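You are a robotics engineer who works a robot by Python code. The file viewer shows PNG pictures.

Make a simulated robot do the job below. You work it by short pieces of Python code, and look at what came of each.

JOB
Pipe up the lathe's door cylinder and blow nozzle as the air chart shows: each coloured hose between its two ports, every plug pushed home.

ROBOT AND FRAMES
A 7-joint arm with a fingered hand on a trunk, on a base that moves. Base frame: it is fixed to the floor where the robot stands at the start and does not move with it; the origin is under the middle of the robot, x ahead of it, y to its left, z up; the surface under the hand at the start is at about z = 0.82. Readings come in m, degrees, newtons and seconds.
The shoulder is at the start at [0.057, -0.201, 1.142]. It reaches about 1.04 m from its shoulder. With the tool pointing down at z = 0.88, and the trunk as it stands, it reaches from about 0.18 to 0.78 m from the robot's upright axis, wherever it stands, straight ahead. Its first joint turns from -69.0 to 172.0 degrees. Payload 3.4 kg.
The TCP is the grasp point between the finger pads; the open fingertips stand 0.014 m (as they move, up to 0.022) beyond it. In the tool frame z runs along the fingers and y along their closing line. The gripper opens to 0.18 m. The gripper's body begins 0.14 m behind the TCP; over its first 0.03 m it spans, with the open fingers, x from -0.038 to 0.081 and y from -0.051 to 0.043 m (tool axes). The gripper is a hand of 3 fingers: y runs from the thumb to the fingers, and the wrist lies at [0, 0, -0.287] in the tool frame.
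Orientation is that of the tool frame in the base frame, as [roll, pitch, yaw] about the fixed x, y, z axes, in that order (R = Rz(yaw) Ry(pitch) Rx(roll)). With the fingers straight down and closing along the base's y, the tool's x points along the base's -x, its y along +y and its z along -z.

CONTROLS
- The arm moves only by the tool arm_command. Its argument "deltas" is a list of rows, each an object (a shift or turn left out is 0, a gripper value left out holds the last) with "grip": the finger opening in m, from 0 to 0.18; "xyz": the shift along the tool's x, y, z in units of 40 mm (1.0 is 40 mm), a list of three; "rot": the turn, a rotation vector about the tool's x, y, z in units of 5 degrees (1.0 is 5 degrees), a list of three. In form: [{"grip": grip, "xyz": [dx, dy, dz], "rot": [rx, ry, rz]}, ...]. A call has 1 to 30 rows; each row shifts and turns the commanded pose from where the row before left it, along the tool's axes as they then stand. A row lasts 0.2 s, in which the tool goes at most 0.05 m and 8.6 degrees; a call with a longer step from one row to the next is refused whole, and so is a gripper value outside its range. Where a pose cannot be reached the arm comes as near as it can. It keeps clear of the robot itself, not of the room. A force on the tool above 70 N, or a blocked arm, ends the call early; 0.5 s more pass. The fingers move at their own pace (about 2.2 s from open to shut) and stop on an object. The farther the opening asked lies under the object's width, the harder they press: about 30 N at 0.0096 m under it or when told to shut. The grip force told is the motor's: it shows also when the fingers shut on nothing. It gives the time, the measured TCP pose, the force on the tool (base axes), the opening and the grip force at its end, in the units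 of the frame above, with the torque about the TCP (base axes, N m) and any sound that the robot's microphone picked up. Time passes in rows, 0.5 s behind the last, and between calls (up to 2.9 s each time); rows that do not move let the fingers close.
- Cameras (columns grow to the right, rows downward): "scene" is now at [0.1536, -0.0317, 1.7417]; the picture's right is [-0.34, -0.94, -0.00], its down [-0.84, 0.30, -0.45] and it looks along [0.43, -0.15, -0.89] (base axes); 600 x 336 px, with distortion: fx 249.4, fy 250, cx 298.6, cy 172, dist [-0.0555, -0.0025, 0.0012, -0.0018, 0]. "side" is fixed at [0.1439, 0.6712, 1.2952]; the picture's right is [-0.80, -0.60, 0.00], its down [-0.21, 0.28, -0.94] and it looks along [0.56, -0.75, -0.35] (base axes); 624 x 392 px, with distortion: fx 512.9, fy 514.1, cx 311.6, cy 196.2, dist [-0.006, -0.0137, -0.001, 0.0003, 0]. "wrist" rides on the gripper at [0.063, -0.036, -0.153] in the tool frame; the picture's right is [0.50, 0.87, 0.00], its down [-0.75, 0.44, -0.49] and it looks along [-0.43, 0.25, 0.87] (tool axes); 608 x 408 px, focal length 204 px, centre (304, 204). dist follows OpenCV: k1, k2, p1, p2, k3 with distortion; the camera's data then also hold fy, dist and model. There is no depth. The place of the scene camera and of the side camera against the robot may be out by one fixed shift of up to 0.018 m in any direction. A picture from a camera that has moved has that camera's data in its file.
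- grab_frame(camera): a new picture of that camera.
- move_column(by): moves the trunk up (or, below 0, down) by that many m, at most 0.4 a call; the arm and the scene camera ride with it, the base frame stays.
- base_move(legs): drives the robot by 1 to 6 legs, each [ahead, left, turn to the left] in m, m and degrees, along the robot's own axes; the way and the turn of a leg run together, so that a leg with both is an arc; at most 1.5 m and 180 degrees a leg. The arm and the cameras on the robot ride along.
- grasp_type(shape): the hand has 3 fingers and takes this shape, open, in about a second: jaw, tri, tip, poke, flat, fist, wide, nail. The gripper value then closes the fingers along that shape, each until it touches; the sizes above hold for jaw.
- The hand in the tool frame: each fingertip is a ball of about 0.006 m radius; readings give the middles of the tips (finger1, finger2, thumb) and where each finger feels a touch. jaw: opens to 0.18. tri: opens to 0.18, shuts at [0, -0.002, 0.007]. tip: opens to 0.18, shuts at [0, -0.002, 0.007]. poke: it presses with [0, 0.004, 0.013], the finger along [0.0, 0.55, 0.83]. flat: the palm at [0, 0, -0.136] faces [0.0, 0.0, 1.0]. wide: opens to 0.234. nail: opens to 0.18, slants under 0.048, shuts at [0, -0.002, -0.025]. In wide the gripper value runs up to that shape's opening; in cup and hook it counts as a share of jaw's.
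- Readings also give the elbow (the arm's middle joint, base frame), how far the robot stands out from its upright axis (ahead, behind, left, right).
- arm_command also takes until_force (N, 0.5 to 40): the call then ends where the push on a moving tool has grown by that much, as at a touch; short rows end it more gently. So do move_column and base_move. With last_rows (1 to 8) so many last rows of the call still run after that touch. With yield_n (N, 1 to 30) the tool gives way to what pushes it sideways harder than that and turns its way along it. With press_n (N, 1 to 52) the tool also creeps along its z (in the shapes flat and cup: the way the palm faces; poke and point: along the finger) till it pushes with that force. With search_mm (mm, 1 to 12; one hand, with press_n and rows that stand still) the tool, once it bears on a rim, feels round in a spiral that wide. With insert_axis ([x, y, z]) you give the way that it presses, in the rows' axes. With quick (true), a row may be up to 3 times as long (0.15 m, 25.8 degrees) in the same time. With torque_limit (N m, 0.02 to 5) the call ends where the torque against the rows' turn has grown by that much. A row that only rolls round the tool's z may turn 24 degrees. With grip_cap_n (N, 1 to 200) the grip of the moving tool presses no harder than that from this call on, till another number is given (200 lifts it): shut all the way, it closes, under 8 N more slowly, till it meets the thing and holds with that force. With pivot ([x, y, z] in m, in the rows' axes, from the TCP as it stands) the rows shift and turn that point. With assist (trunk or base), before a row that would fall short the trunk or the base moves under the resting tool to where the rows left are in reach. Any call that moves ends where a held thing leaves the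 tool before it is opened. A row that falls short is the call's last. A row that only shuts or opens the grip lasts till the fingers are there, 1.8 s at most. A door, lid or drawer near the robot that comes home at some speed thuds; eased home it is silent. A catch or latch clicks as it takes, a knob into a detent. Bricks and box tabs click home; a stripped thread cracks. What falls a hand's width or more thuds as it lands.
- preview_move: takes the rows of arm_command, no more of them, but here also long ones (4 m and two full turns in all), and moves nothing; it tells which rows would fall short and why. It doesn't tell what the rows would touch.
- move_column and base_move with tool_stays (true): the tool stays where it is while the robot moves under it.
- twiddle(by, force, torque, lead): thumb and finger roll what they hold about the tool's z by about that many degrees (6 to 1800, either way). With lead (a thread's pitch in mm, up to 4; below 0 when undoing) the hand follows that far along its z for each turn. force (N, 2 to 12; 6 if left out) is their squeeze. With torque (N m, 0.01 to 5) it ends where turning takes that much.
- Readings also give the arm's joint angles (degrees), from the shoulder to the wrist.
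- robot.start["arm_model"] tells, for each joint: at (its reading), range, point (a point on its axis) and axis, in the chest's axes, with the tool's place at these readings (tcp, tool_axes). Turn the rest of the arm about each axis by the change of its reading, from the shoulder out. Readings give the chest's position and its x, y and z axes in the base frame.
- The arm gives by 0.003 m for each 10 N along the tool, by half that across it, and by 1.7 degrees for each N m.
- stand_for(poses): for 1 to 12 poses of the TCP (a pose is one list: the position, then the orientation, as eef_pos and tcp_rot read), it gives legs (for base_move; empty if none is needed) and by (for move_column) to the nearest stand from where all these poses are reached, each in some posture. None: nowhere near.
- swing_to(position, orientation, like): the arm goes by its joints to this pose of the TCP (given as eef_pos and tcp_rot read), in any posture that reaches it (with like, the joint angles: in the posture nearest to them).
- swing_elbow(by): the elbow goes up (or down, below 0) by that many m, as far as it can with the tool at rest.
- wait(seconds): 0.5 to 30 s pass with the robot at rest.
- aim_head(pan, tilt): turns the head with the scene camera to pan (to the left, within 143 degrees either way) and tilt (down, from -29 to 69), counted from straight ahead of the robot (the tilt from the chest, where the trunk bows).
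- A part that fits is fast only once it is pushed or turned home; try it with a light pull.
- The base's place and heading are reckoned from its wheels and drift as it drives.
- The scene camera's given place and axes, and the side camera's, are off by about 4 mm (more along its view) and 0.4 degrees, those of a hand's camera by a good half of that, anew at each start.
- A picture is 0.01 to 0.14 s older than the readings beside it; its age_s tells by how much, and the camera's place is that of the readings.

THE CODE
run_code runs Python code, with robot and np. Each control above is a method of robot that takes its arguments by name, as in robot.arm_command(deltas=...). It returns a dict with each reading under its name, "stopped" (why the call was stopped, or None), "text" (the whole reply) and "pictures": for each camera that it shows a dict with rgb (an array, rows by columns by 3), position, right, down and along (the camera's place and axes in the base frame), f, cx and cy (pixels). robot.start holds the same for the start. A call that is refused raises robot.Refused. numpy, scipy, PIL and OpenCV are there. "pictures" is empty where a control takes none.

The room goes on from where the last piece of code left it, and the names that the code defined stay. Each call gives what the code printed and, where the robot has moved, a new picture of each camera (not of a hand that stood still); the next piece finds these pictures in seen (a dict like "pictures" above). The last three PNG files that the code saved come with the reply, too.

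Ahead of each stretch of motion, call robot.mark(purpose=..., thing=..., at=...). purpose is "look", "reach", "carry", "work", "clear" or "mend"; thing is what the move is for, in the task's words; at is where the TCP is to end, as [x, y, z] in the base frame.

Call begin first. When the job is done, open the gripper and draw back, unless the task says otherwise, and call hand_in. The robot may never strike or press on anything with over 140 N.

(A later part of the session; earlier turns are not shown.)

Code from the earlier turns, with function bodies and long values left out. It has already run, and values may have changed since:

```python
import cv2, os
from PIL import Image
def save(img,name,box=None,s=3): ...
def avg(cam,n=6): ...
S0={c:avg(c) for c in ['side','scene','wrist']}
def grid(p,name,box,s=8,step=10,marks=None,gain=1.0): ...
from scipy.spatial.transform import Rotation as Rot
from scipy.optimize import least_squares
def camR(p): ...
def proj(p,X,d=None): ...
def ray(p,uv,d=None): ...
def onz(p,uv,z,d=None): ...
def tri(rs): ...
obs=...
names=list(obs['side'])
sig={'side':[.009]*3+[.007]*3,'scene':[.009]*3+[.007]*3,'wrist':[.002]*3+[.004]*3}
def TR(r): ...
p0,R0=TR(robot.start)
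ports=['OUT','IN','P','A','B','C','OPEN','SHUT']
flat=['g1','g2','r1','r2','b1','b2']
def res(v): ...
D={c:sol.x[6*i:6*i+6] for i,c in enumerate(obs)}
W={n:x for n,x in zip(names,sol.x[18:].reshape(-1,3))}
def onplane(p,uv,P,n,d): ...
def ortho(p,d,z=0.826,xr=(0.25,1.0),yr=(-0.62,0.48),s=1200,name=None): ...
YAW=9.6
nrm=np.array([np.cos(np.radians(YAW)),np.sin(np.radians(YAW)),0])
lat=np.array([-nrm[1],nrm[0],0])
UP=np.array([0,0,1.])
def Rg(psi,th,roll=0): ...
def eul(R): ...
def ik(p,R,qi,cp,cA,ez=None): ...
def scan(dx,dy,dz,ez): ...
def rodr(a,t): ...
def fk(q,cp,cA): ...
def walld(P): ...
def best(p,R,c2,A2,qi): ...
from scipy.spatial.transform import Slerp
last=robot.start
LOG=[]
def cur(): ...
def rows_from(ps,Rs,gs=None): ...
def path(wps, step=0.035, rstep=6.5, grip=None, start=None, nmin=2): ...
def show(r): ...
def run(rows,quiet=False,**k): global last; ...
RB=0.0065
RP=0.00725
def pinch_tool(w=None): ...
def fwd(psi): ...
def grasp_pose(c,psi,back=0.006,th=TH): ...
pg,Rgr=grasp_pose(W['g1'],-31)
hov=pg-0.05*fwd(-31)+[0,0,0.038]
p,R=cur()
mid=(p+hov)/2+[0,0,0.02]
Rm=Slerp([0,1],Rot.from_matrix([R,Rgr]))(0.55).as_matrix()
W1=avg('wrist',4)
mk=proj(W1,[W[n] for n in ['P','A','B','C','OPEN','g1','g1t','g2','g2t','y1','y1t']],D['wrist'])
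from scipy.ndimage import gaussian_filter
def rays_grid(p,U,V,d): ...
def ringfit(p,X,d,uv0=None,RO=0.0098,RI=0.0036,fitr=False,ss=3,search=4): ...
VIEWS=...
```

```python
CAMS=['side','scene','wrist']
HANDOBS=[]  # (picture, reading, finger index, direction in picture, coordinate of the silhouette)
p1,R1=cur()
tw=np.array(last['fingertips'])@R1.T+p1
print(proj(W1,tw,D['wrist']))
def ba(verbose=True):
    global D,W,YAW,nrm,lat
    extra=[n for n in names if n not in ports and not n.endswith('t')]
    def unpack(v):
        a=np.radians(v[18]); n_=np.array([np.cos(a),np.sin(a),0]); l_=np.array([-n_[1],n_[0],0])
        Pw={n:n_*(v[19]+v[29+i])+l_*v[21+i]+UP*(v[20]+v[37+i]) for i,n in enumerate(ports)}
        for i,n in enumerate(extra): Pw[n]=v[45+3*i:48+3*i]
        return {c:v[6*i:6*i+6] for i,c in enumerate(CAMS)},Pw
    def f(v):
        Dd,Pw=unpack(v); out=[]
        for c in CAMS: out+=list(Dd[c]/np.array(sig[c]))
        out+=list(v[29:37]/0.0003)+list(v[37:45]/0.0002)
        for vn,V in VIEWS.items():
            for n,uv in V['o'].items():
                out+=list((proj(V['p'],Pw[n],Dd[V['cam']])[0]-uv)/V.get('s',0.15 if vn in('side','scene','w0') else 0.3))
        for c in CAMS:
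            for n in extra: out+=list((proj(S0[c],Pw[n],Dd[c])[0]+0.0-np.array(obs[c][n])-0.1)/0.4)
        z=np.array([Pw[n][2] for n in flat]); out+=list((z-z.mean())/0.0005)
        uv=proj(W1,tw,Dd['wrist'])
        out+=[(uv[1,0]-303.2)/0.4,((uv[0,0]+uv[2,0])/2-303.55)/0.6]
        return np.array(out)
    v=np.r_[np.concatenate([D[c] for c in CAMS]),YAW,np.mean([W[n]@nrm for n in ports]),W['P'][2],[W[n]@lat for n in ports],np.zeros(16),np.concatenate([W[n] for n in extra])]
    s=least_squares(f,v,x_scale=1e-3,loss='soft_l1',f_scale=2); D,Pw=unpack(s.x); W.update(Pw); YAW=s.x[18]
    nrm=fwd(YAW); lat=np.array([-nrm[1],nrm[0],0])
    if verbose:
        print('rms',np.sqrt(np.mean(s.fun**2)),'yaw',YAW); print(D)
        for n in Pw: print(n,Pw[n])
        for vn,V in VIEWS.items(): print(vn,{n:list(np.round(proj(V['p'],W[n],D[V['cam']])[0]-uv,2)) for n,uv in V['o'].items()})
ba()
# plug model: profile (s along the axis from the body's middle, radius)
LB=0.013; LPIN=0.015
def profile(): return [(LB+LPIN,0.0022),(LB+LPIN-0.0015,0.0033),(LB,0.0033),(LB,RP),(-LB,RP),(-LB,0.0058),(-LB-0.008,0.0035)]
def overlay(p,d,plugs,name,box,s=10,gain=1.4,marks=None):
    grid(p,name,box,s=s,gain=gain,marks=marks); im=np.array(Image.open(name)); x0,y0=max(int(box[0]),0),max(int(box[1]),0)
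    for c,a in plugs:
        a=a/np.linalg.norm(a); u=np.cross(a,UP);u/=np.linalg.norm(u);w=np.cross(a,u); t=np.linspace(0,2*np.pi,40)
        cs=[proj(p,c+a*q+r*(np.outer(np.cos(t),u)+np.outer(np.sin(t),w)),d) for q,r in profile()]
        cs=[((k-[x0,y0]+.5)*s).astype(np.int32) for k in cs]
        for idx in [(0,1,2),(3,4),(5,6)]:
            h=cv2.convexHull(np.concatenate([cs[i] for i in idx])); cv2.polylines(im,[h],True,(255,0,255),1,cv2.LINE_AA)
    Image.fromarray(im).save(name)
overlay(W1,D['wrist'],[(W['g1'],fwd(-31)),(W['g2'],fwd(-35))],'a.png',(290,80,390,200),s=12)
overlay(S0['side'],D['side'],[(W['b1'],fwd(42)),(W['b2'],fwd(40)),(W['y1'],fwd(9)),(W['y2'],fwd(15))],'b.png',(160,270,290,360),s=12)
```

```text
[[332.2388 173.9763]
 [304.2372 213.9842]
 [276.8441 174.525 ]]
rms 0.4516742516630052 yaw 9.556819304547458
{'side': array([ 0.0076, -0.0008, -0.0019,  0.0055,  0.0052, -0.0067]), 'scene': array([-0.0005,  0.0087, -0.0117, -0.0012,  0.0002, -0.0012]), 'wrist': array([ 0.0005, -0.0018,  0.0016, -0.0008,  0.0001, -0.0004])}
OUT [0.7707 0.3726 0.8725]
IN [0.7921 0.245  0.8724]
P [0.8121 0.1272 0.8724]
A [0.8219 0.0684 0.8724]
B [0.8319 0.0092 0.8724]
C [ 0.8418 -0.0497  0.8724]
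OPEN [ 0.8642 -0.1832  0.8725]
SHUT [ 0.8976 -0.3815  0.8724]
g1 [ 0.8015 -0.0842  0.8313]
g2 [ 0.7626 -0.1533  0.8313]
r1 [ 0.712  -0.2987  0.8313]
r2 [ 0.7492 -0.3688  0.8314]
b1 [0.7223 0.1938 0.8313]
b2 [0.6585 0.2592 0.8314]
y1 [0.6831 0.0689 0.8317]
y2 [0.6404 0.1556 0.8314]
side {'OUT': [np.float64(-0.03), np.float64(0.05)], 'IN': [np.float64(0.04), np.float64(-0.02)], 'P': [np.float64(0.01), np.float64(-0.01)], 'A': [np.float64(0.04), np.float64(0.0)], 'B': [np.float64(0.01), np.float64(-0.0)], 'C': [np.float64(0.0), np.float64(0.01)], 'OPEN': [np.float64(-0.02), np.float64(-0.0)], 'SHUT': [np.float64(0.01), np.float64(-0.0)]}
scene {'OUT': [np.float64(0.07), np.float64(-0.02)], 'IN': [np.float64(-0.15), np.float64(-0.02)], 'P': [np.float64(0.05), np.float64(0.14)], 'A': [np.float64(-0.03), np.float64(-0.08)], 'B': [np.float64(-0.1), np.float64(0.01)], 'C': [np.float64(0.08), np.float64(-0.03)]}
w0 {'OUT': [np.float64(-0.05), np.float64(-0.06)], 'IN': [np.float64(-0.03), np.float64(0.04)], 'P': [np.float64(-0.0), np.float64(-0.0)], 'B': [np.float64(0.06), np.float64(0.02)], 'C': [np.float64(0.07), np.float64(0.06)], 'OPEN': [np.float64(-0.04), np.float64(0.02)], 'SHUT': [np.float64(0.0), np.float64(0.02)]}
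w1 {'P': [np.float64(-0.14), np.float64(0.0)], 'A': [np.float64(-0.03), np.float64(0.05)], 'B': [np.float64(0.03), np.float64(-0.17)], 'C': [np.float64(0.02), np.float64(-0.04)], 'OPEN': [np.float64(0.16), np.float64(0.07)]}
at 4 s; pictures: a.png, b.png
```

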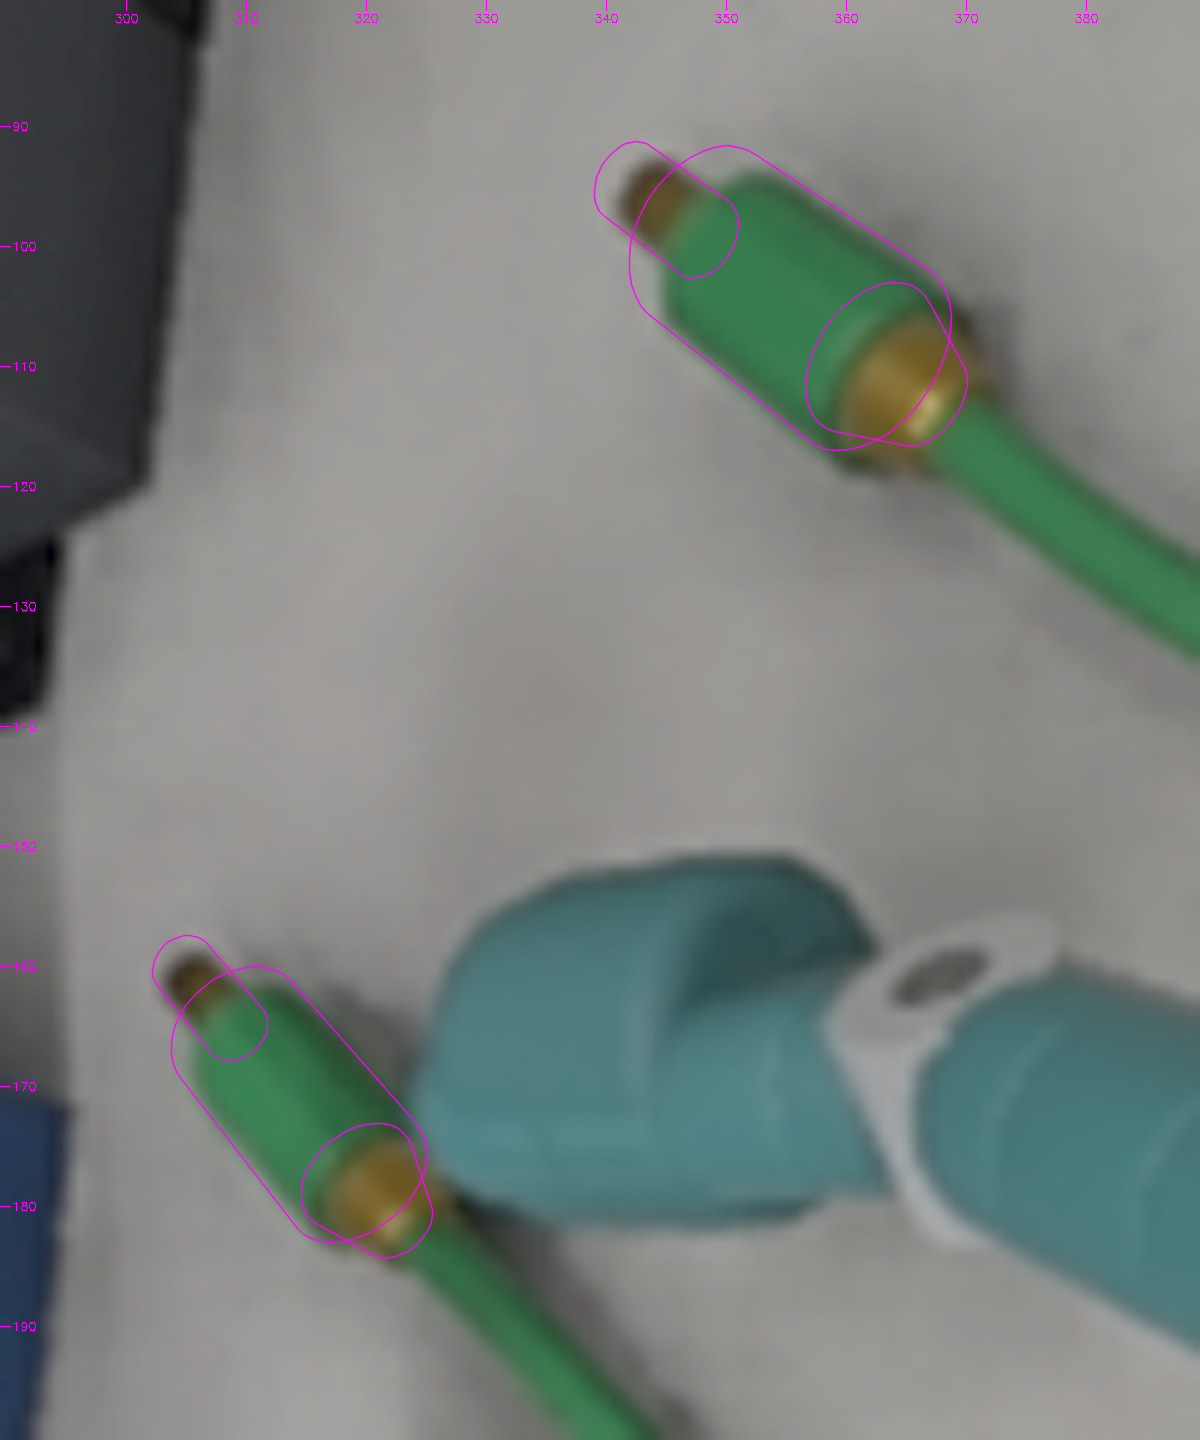

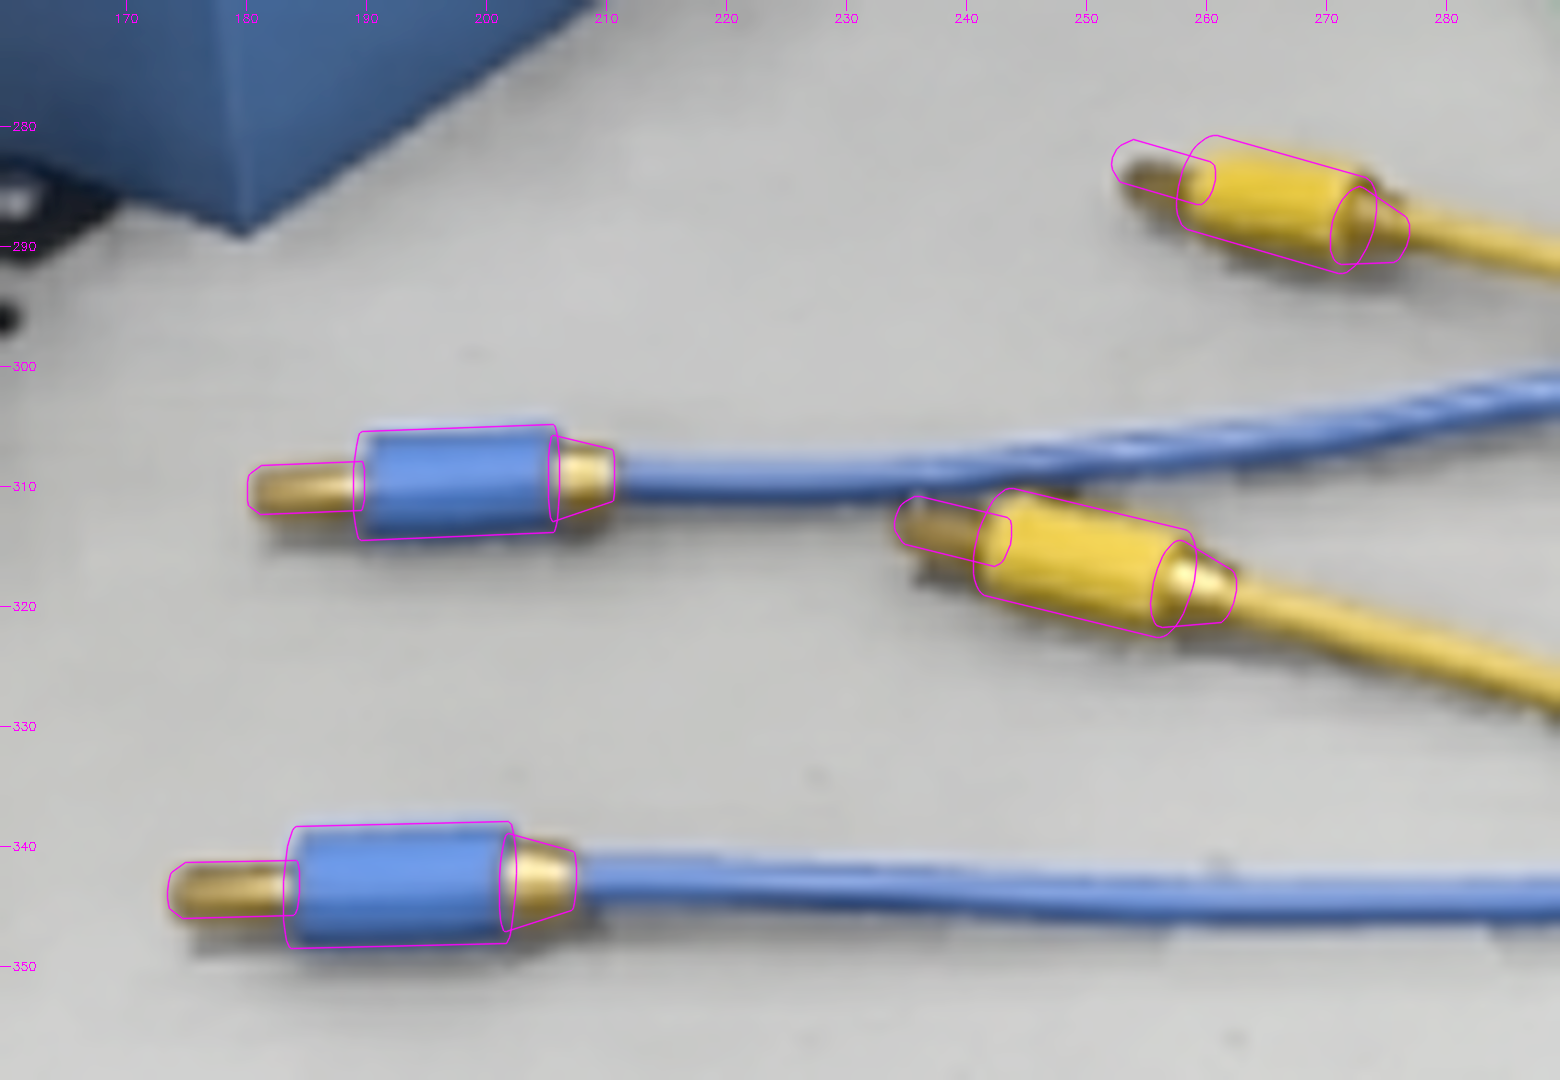

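```python
ZP=0.8310; RP=0.0068
def plug_on_table(p,d,tip,rear,z=None):
    z=ZP if z is None else z
    a=onz(p,tip,z,d); b=onz(p,rear,z,d); v=a-b; L=np.linalg.norm(v); v/=L
    c=((a-v*(LB+LPIN-0.0005))+(b+v*LB))/2
    return c,np.degrees(np.arctan2(v[1],v[0])),L
G1=plug_on_table(W1,D['wrist'],(305.5,161.0),(320.8,178.5)); G2=plug_on_table(W1,D['wrist'],(343.6,95.4),(364.5,111.8)); print(G1,G2)
pl=[(G1[0],fwd(G1[1])),(G2[0],fwd(G2[1]))]
overlay(W1,D['wrist'],pl,'a.png',(290,80,390,200),s=9)
overlay(S0['side'],D['side'],pl,'b.png',(255,220,325,260),s=16)
overlay(S0['wrist'],D['wrist'],pl,'c.png',(235,200,295,245),s=16)
```

```text
(array([ 0.799, -0.083,  0.831]), np.float64(-29.87306536007096), np.float64(0.03979281045175357)) (array([ 0.7592, -0.1509,  0.831 ]), np.float64(-36.15597494962948), np.float64(0.040863555286942986))
at 4 s; pictures: a.png, b.png, c.png
```

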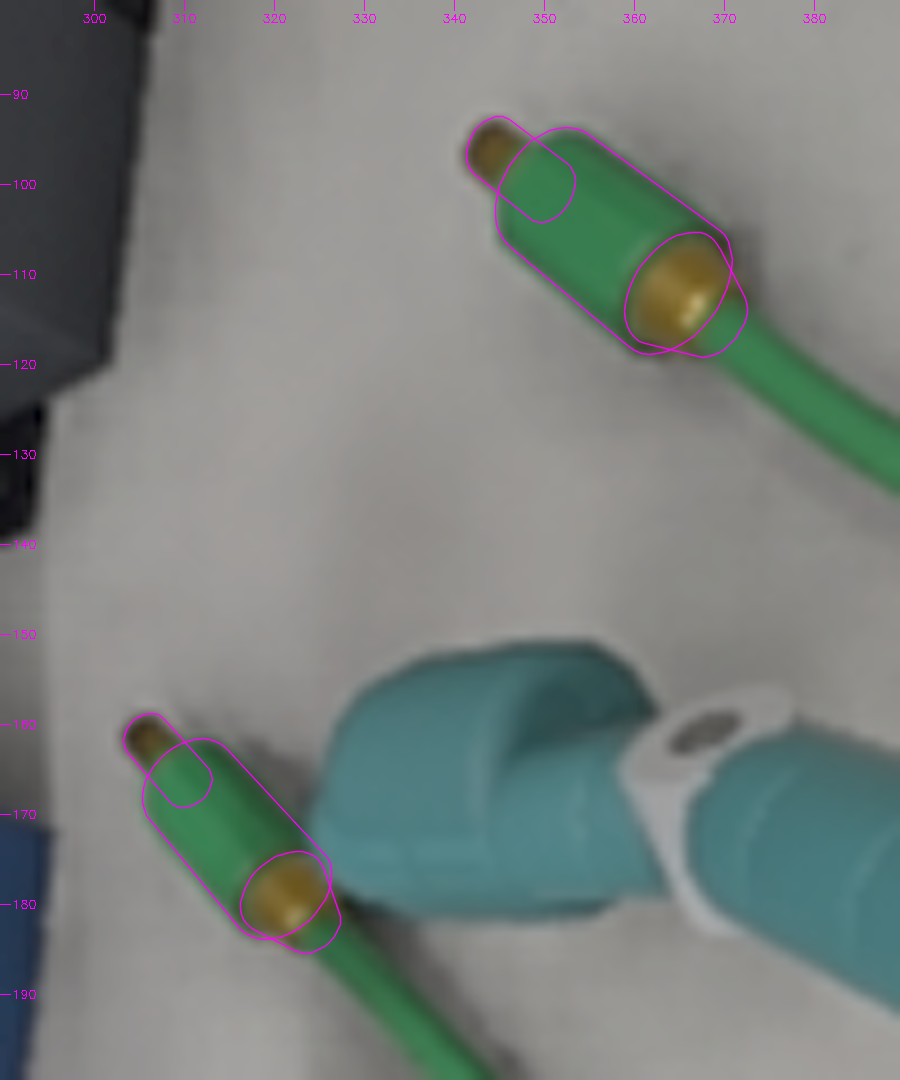

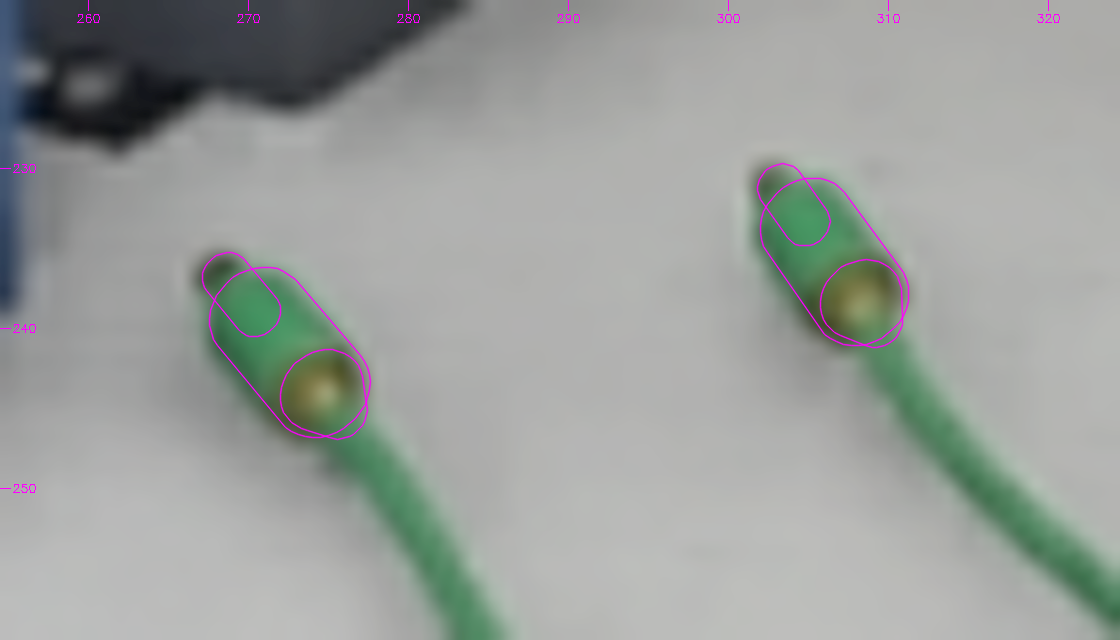

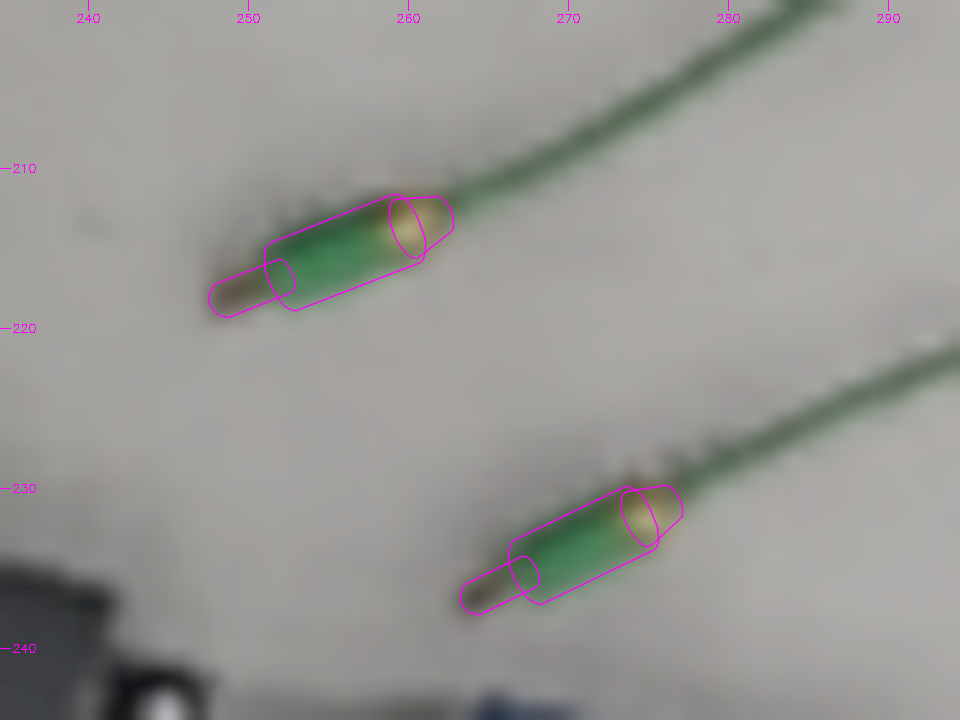

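```python
def pinch_tool(w=None):
    r=(RB+RP)/0.866 if w is None else w/2+0.0065
    return np.array([0,r/2,0.0075])
def tipsw(r=None):
    r=r or last; p,R=TR(r); return np.array(r['fingertips'])@R.T+p
def brief(r=None):
    r=r or last
    skip=('trunk travel','robot x','stands out','chest','head pan','shape','joints allow')
    print('\n'.join(l for l in r['text'].split('\n') if not l.startswith(skip)))
show=brief
cg1=np.array([0.8000,-0.0833,0.8305]); psi=-30
pg,Rgr=grasp_pose(cg1,psi,back=0.005)
pre=pg+[0,0,0.014]
r=run(path([(pre-0.012*fwd(psi)+[0,0,0.006],Rgr),(pre,Rgr)],step=0.02,grip=0.028),quiet=True); print(cur()[0]-pre,r['stopped'])
rows=path([(pg-[0,0,0.004],Rgr)],step=0.003,grip=0.024)
r=run(rows,until_force=2.5); print(pg,cur()[0]-pg,tipsw())
```

```text
[0.0006 0.0016 0.0022] None
clock: 9.0
eef_pos: [0.7951, -0.0811, 0.8366]
tcp_rot: [-117.8, 0.1, -120.0]
ft_force: [0.7, 0.2, 3.2]
torque: [-0.01, 0.02, -0.01]
width: 0.0243
finger_force: 0.1
fingertips: [[0.015, 0.0075, 0.0065], [-0.0156, 0.0083, 0.0069], [-0.0005, -0.0179, 0.0071]]
touch: [[0.0228, 0.0157, 0.0069], [-0.0223, 0.0157, 0.0071], -]
joint angles: [107.5, 3.2, -127.4, 75.3, -132.5, 77.4, 119.2]
elbow: [0.4373, -0.1989, 1.1986]
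stopped in row 8: the force on the tool changed by as much as was asked; the commanded pose now lies on the row's line, as far along as the tool got
[ 0.7931 -0.0793  0.8408] [ 0.002  -0.0018 -0.0042] [[ 0.7896 -0.0952  0.8269]
 [ 0.8048 -0.0687  0.8261]
 [ 0.808  -0.088   0.8491]]
at 9 s; pictures: scene, wrist, side
```

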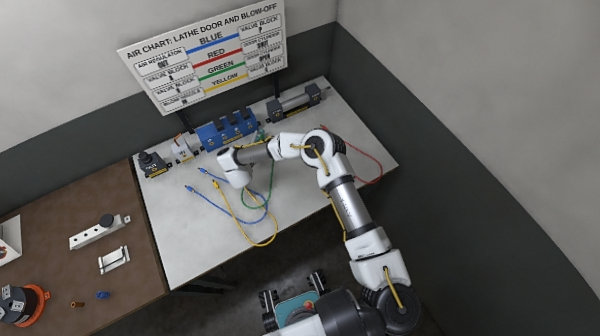

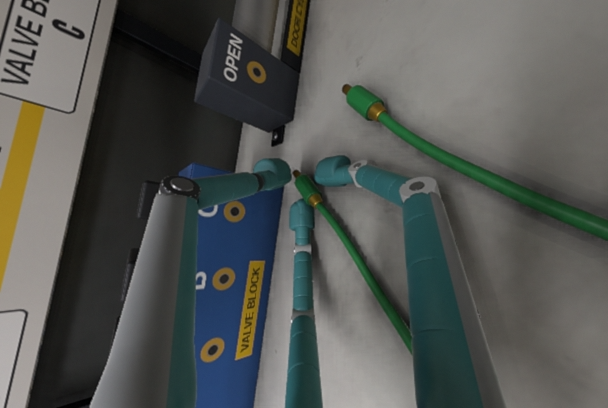

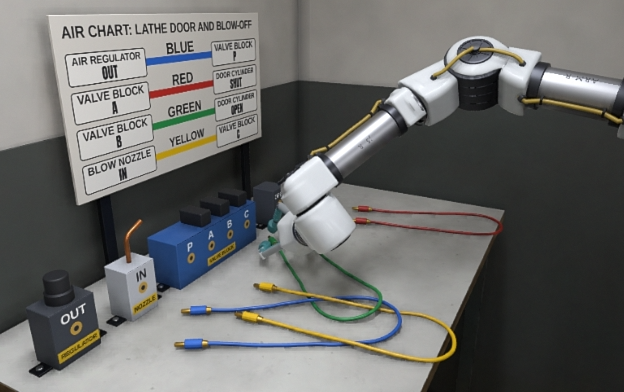

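```python
W2=avg('wrist',4); print(W2['position'])
p,R=cur(); print('cam in tool',R.T@(W2['position']-p), TR(LOG[0])[1].T@(W1['position']-TR(LOG[0])[0]), R0.T@(S0['wrist']['position']-p0))
VIEWS['w2']=dict(p=W2,cam='wrist',o={})
for n in ['A','B','C','OPEN']:
    uv,t,e=ringfit(W2,W[n],D['wrist'],RI=0.0039); VIEWS['w2']['o'][n]=uv; print(n,uv,t,e)
overlay(W2,D['wrist'],[(cg1,fwd(-30)),(G2[0],fwd(G2[1]))],'a.png',(240,130,380,250),s=11,marks=proj(W2,tipsw(),D['wrist']))
Sd=avg('side',3); grid(Sd,'b.png',(230,190,330,280),s=12,marks=proj(Sd,tipsw(),D['side']))
```

```text
[ 0.6601 -0.0755  0.9419]
cam in tool [ 0.0625 -0.0374 -0.1551] [ 0.0638 -0.0368 -0.1522] [ 0.0639 -0.0359 -0.1536]
A [212.4038 349.467 ] [0.5485 1.1109] 6.216613190427004
B [223.6755 278.3937] [1.1841 1.1533] 4.98466771428842
C [234.3371 211.0042] [1.3262 1.2435] 6.892324034729257
OPEN [256.3665  71.8128] [2.2286 1.3828] 3.8944544050140926
at 9 s; pictures: a.png, b.png
```

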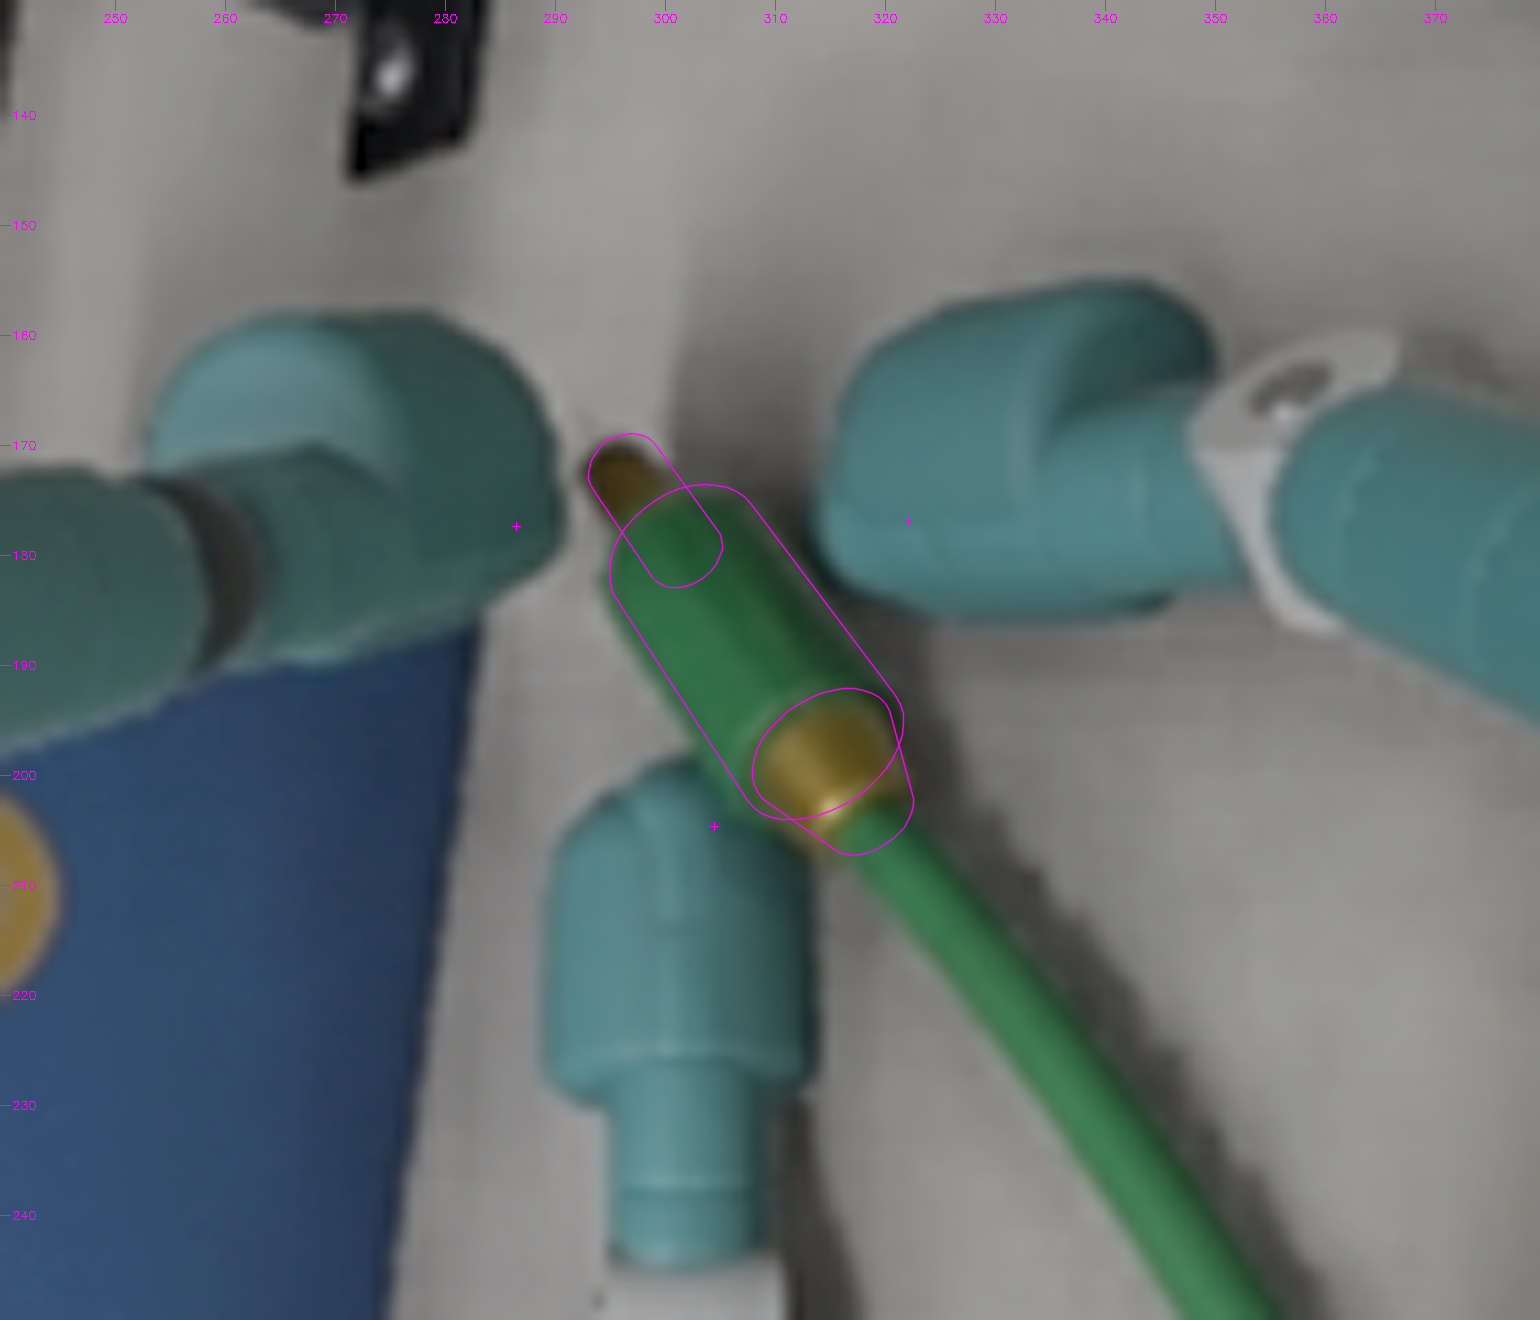

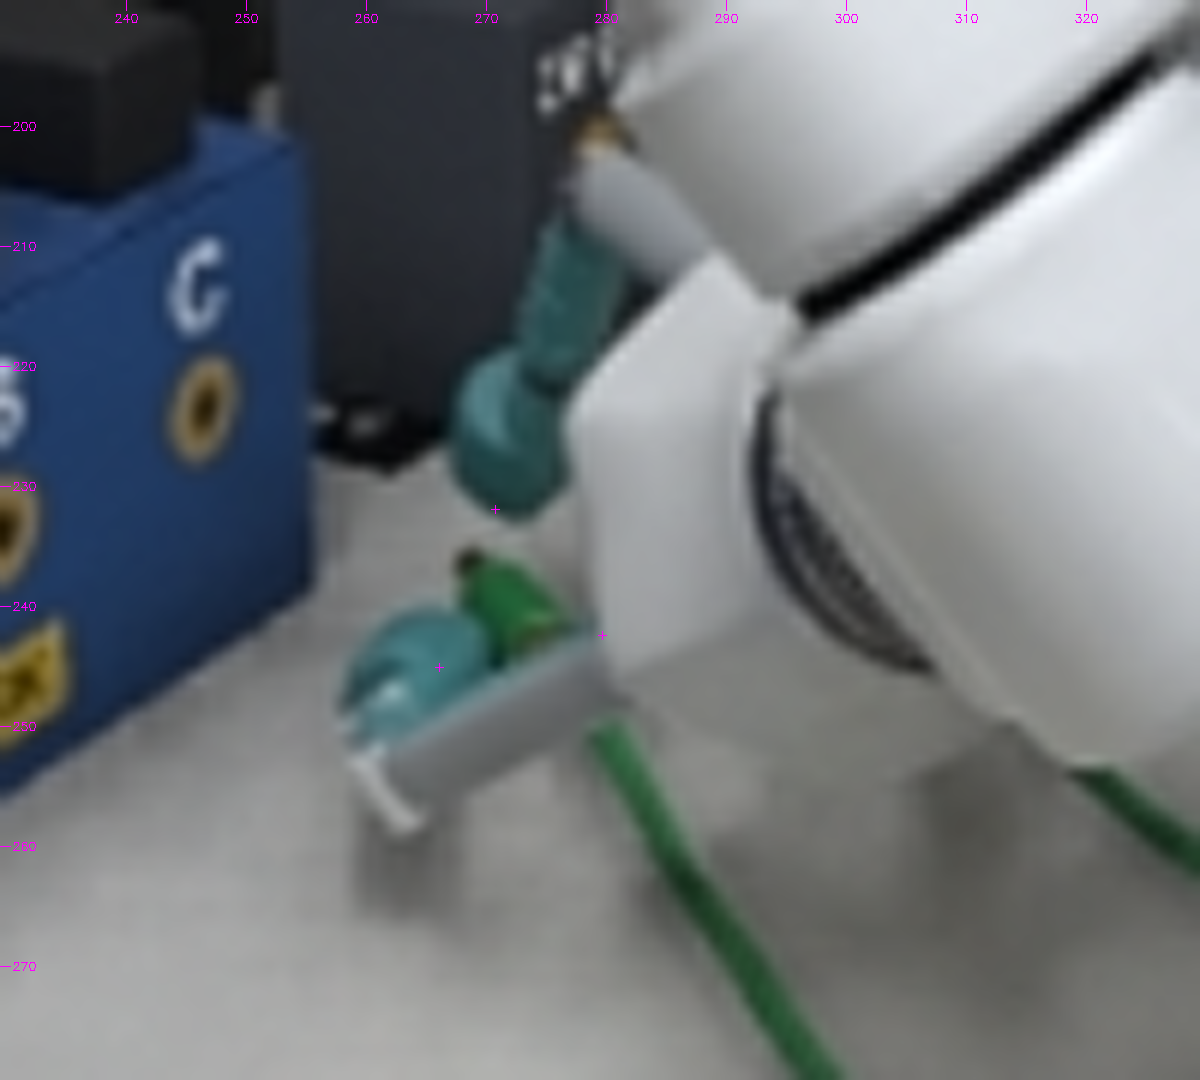

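```python
for r in [robot.start]+LOG:
    p,R=TR(r); w=r['pictures']['wrist']; print(p,w['position'],R.T@(w['position']-p), (camR(w)@R)[2], w['age_s'])
print(W1['position'],W2['position'],seen['wrist']['position'])
for r in [robot.start]+LOG:
    a,B,_,_=fk(np.array(r['joint angles']),np.array(r['chest position']),np.array(r['chest axes'])); print(a-TR(r)[0])
print(LOG[-1].keys()); print(robot.grab_frame(camera='wrist').keys())
```

```text
[ 0.4677 -0.1568  1.1915] [ 0.4041 -0.193   1.3451] [ 0.0639 -0.0359 -0.1536] [-0.428   0.2467  0.8695] 0.033
Traceback (most recent call last):
  File "code19", line 3, in <module>
    p,R=TR(r); w=r['pictures']['wrist']; print(p,w['position'],R.T@(w['position']-p), (camR(w)@R)[2], w['age_s'])
                 ~~~~~~~~~~~~~^^^^^^^^^
KeyError: 'wrist'
at 9 s; pictures: none, as the robot has not moved
```

```python
print(W1['position'],W2['position'],seen['wrist']['position'])
for r in [robot.start]+LOG:
    a,B,_,_=fk(np.array(r['joint angles']),np.array(r['chest position']),np.array(r['chest axes'])); print(a,a-TR(r)[0])
print(LOG[-1].keys()); print(robot.grab_frame(camera='wrist').keys())
for w,r in [(S0['wrist'],robot.start),(W1,LOG[0]),(W2,LOG[2])]:
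    print(camR(w)@TR(r)[1])
```

```text
[ 0.6188 -0.0498  0.9823] [ 0.6601 -0.0755  0.9419] [ 0.6601 -0.0755  0.9419]
[ 0.4645 -0.1514  1.1953] [-0.0032  0.0054  0.0038]
[ 0.7497 -0.0515  0.8827] [-0.0023  0.0039  0.0044]
[ 0.7916 -0.0743  0.8618] [-0.0021  0.0034  0.0048]
[ 0.7914 -0.0765  0.8427] [-0.0037  0.0046  0.0061]
dict_keys(['stopped', 'text', 'clock', 'eef_pos', 'tcp_rot', 'ft_force', 'torque', 'width', 'finger_force', 'shape', 'fingertips', 'touch', 'joint angles', 'elbow', "joints allow a turn about the tool's z of", 'trunk travel left (down, up)', 'robot x, y, heading', 'stands out', 'chest position', 'chest axes', 'head pan, tilt', 'stopped in row 8', 'pictures'])
dict_keys(['stopped', 'text', 'taken', 'pictures'])
[[ 0.5     0.8661  0.0003]
 [-0.7529  0.4349 -0.494 ]
 [-0.428   0.2467  0.8695]]
[[ 0.5005  0.8658  0.0007]
 [-0.7543  0.4364 -0.4905]
 [-0.4249  0.245   0.8715]]
[[ 0.5001  0.8661  0.0022]
 [-0.7529  0.4359 -0.4931]
 [-0.428   0.245   0.87  ]]
at 9 s; pictures: none, as the robot has not moved
```

```python
MC=np.array([[0.5,0.866,0],[-0.7534,0.435,-0.493],[-0.427,0.2465,0.870]]); u_,_,v_=np.linalg.svd(MC); MC=u_@v_
TC=np.array([0.0632,-0.0365,-0.1533])
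def toolpose(w):
    R=camR(w).T@MC; u_,_,v_=np.linalg.svd(R); R=u_@v_
    return np.array(w['position'])-R@TC,R
print(toolpose(W1)[0]-hov,toolpose(W2)[0]-pg)
r=run([{'grip':0.006},{},{}])
W3=avg('wrist',4); print(toolpose(W3)[0]-pg)
grid(W3,'a.png',(240,130,380,250),s=11,gain=1.4)
```

```text
[-0.0006 -0.0007  0.0001] [ 0.0016 -0.0005 -0.0023]
clock: 11.2
eef_pos: [0.7948, -0.0805, 0.8425]
tcp_rot: [-117.9, -0.5, -120.0]
ft_force: [-0.6, -0.4, 4.1]
mean force: [0.32, 0.03, 2.17]
torque: [-0.03, -0.01, 0.02]
width: 0.006
finger_force: 0.1
fingertips: [[0.0092, 0.0028, 0.0076], [-0.0093, 0.0046, 0.0069], [-0.0001, -0.0084, 0.0068]]
touch: [[0.0064, 0.0066, 0.0112], [-0.0047, 0.0074, 0.0081], -]
joint angles: [107.7, 3.2, -127.3, 75.0, -132.0, 77.6, 118.3]
elbow: [0.4396, -0.1979, 1.2048]
stopped in row 3: the held thing left the tool; the commanded pose is now the measured one
[ 0.0004 -0.0023  0.0007]
at 11 s; pictures: scene, wrist, side, a.png
```

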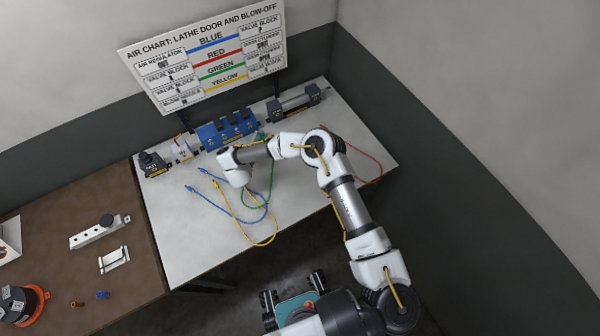

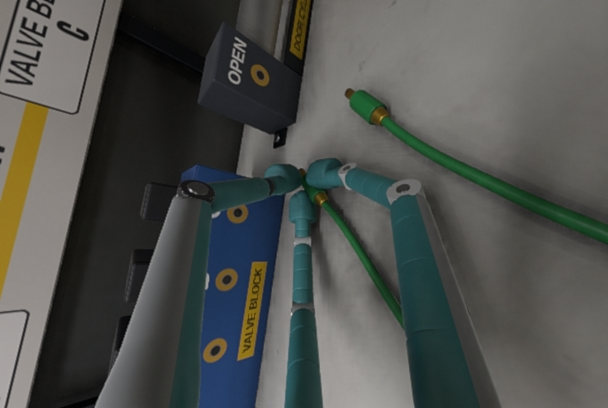

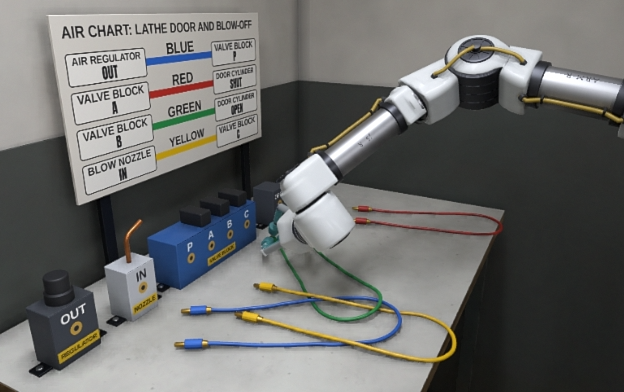

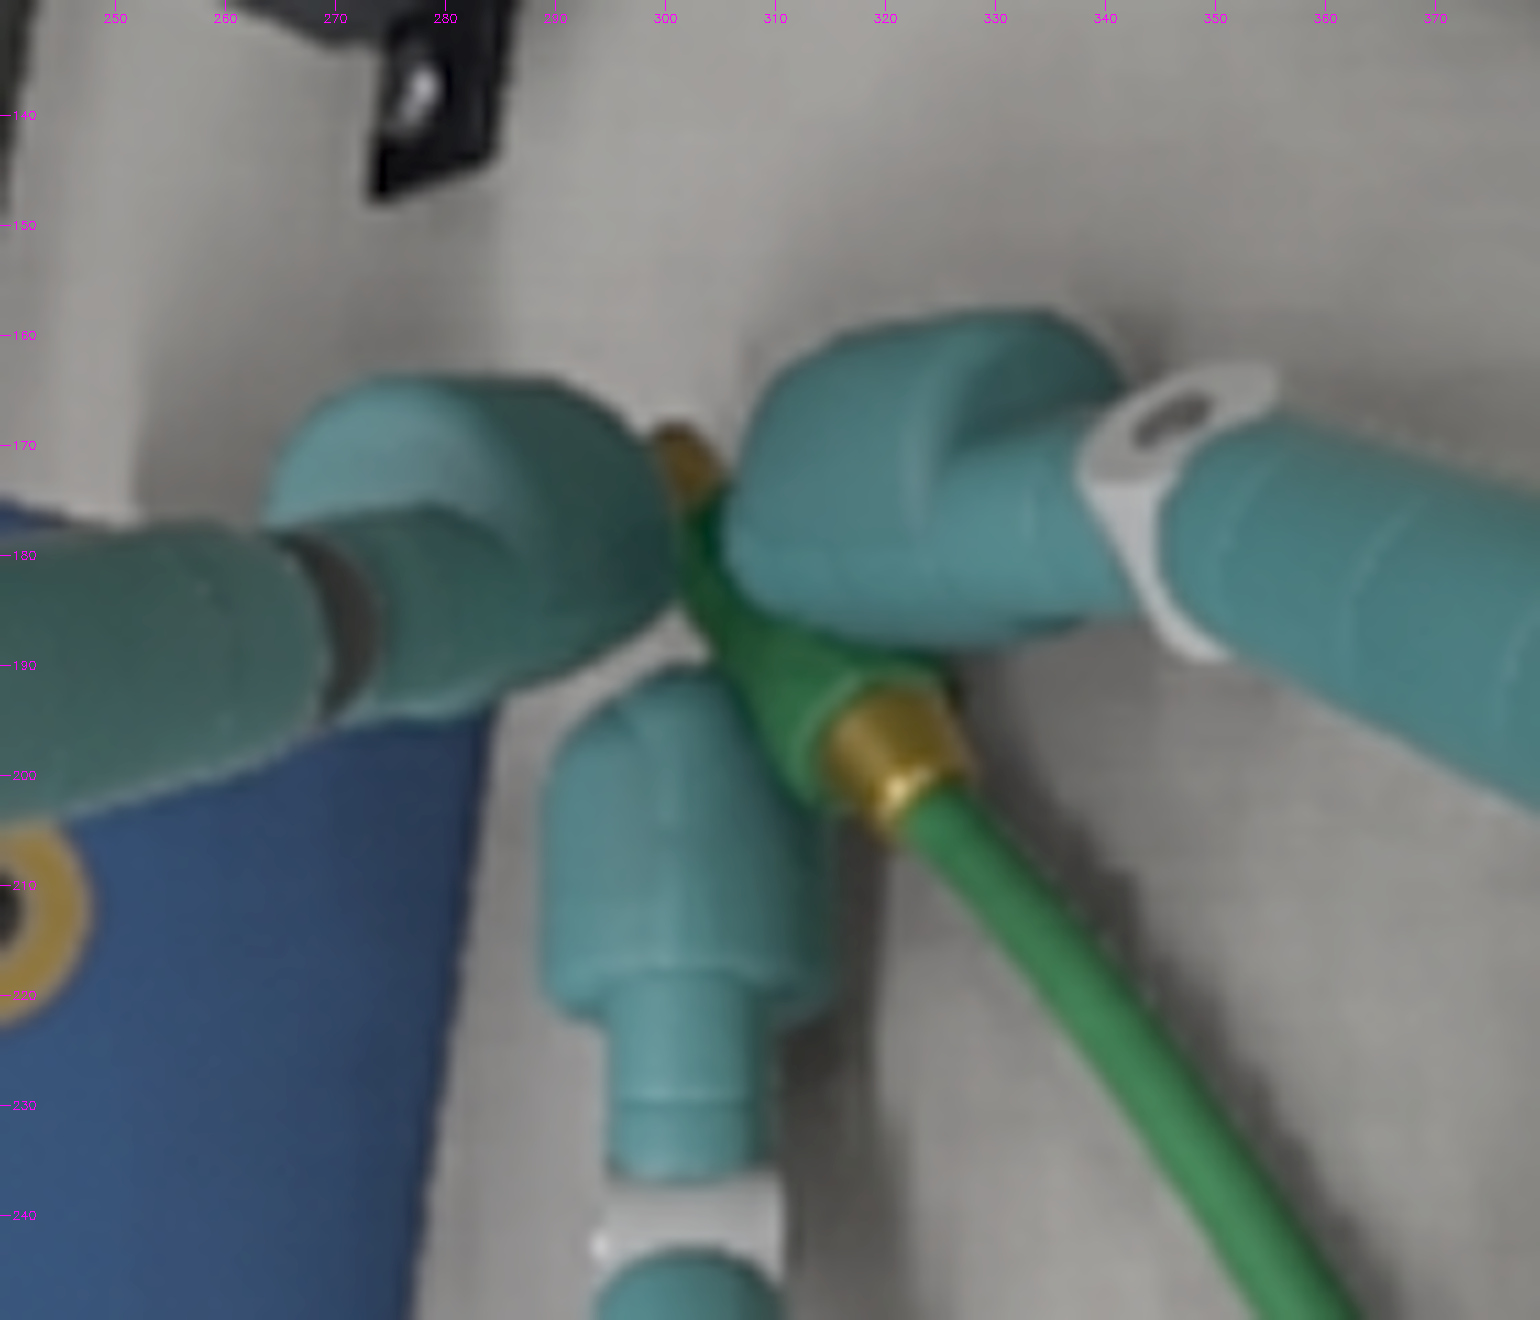

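```python
VIEWS['w3']=dict(p=W3,cam='wrist',o={})
for n in ['A','B','OPEN']:
    uv,t,e=ringfit(W3,W[n],D['wrist'],RI=0.0039); VIEWS['w3']['o'][n]=uv; print(n,uv,t,e)
r=LOG[-1]; print(fk(np.array(r['joint angles']),np.array(r['chest position']),np.array(r['chest axes']))[0])
for w in (W1,W2,W3): print(toolpose(w)[0],eul(toolpose(w)[1]))
grid(W2,'a.png',(170,0,420,408),s=4,step=20,gain=1.5)
Sd3=avg('side',3); grid(Sd3,'b.png',(245,205,305,265),s=16)
grid(Sd,'c.png',(245,205,305,265),s=16)
```

```text
A [214.9337 349.9726] [0.6368 0.0951] 6.421708295704466
B [226.4798 279.2057] [0.8947 0.0931] 5.043273842333379
OPEN [259.8124  74.8292] [0.5001 0.1215] 4.259835925580293
[ 0.7911 -0.0802  0.8461]
[ 0.7527 -0.057   0.8782] [-117.9836    0.0138 -121.1984]
[ 0.7947 -0.0798  0.8385] [-117.6955    0.13   -119.9435]
[ 0.7934 -0.0816  0.8415] [-117.9303   -0.522  -120.0742]
at 11 s; pictures: a.png, b.png, c.png
```

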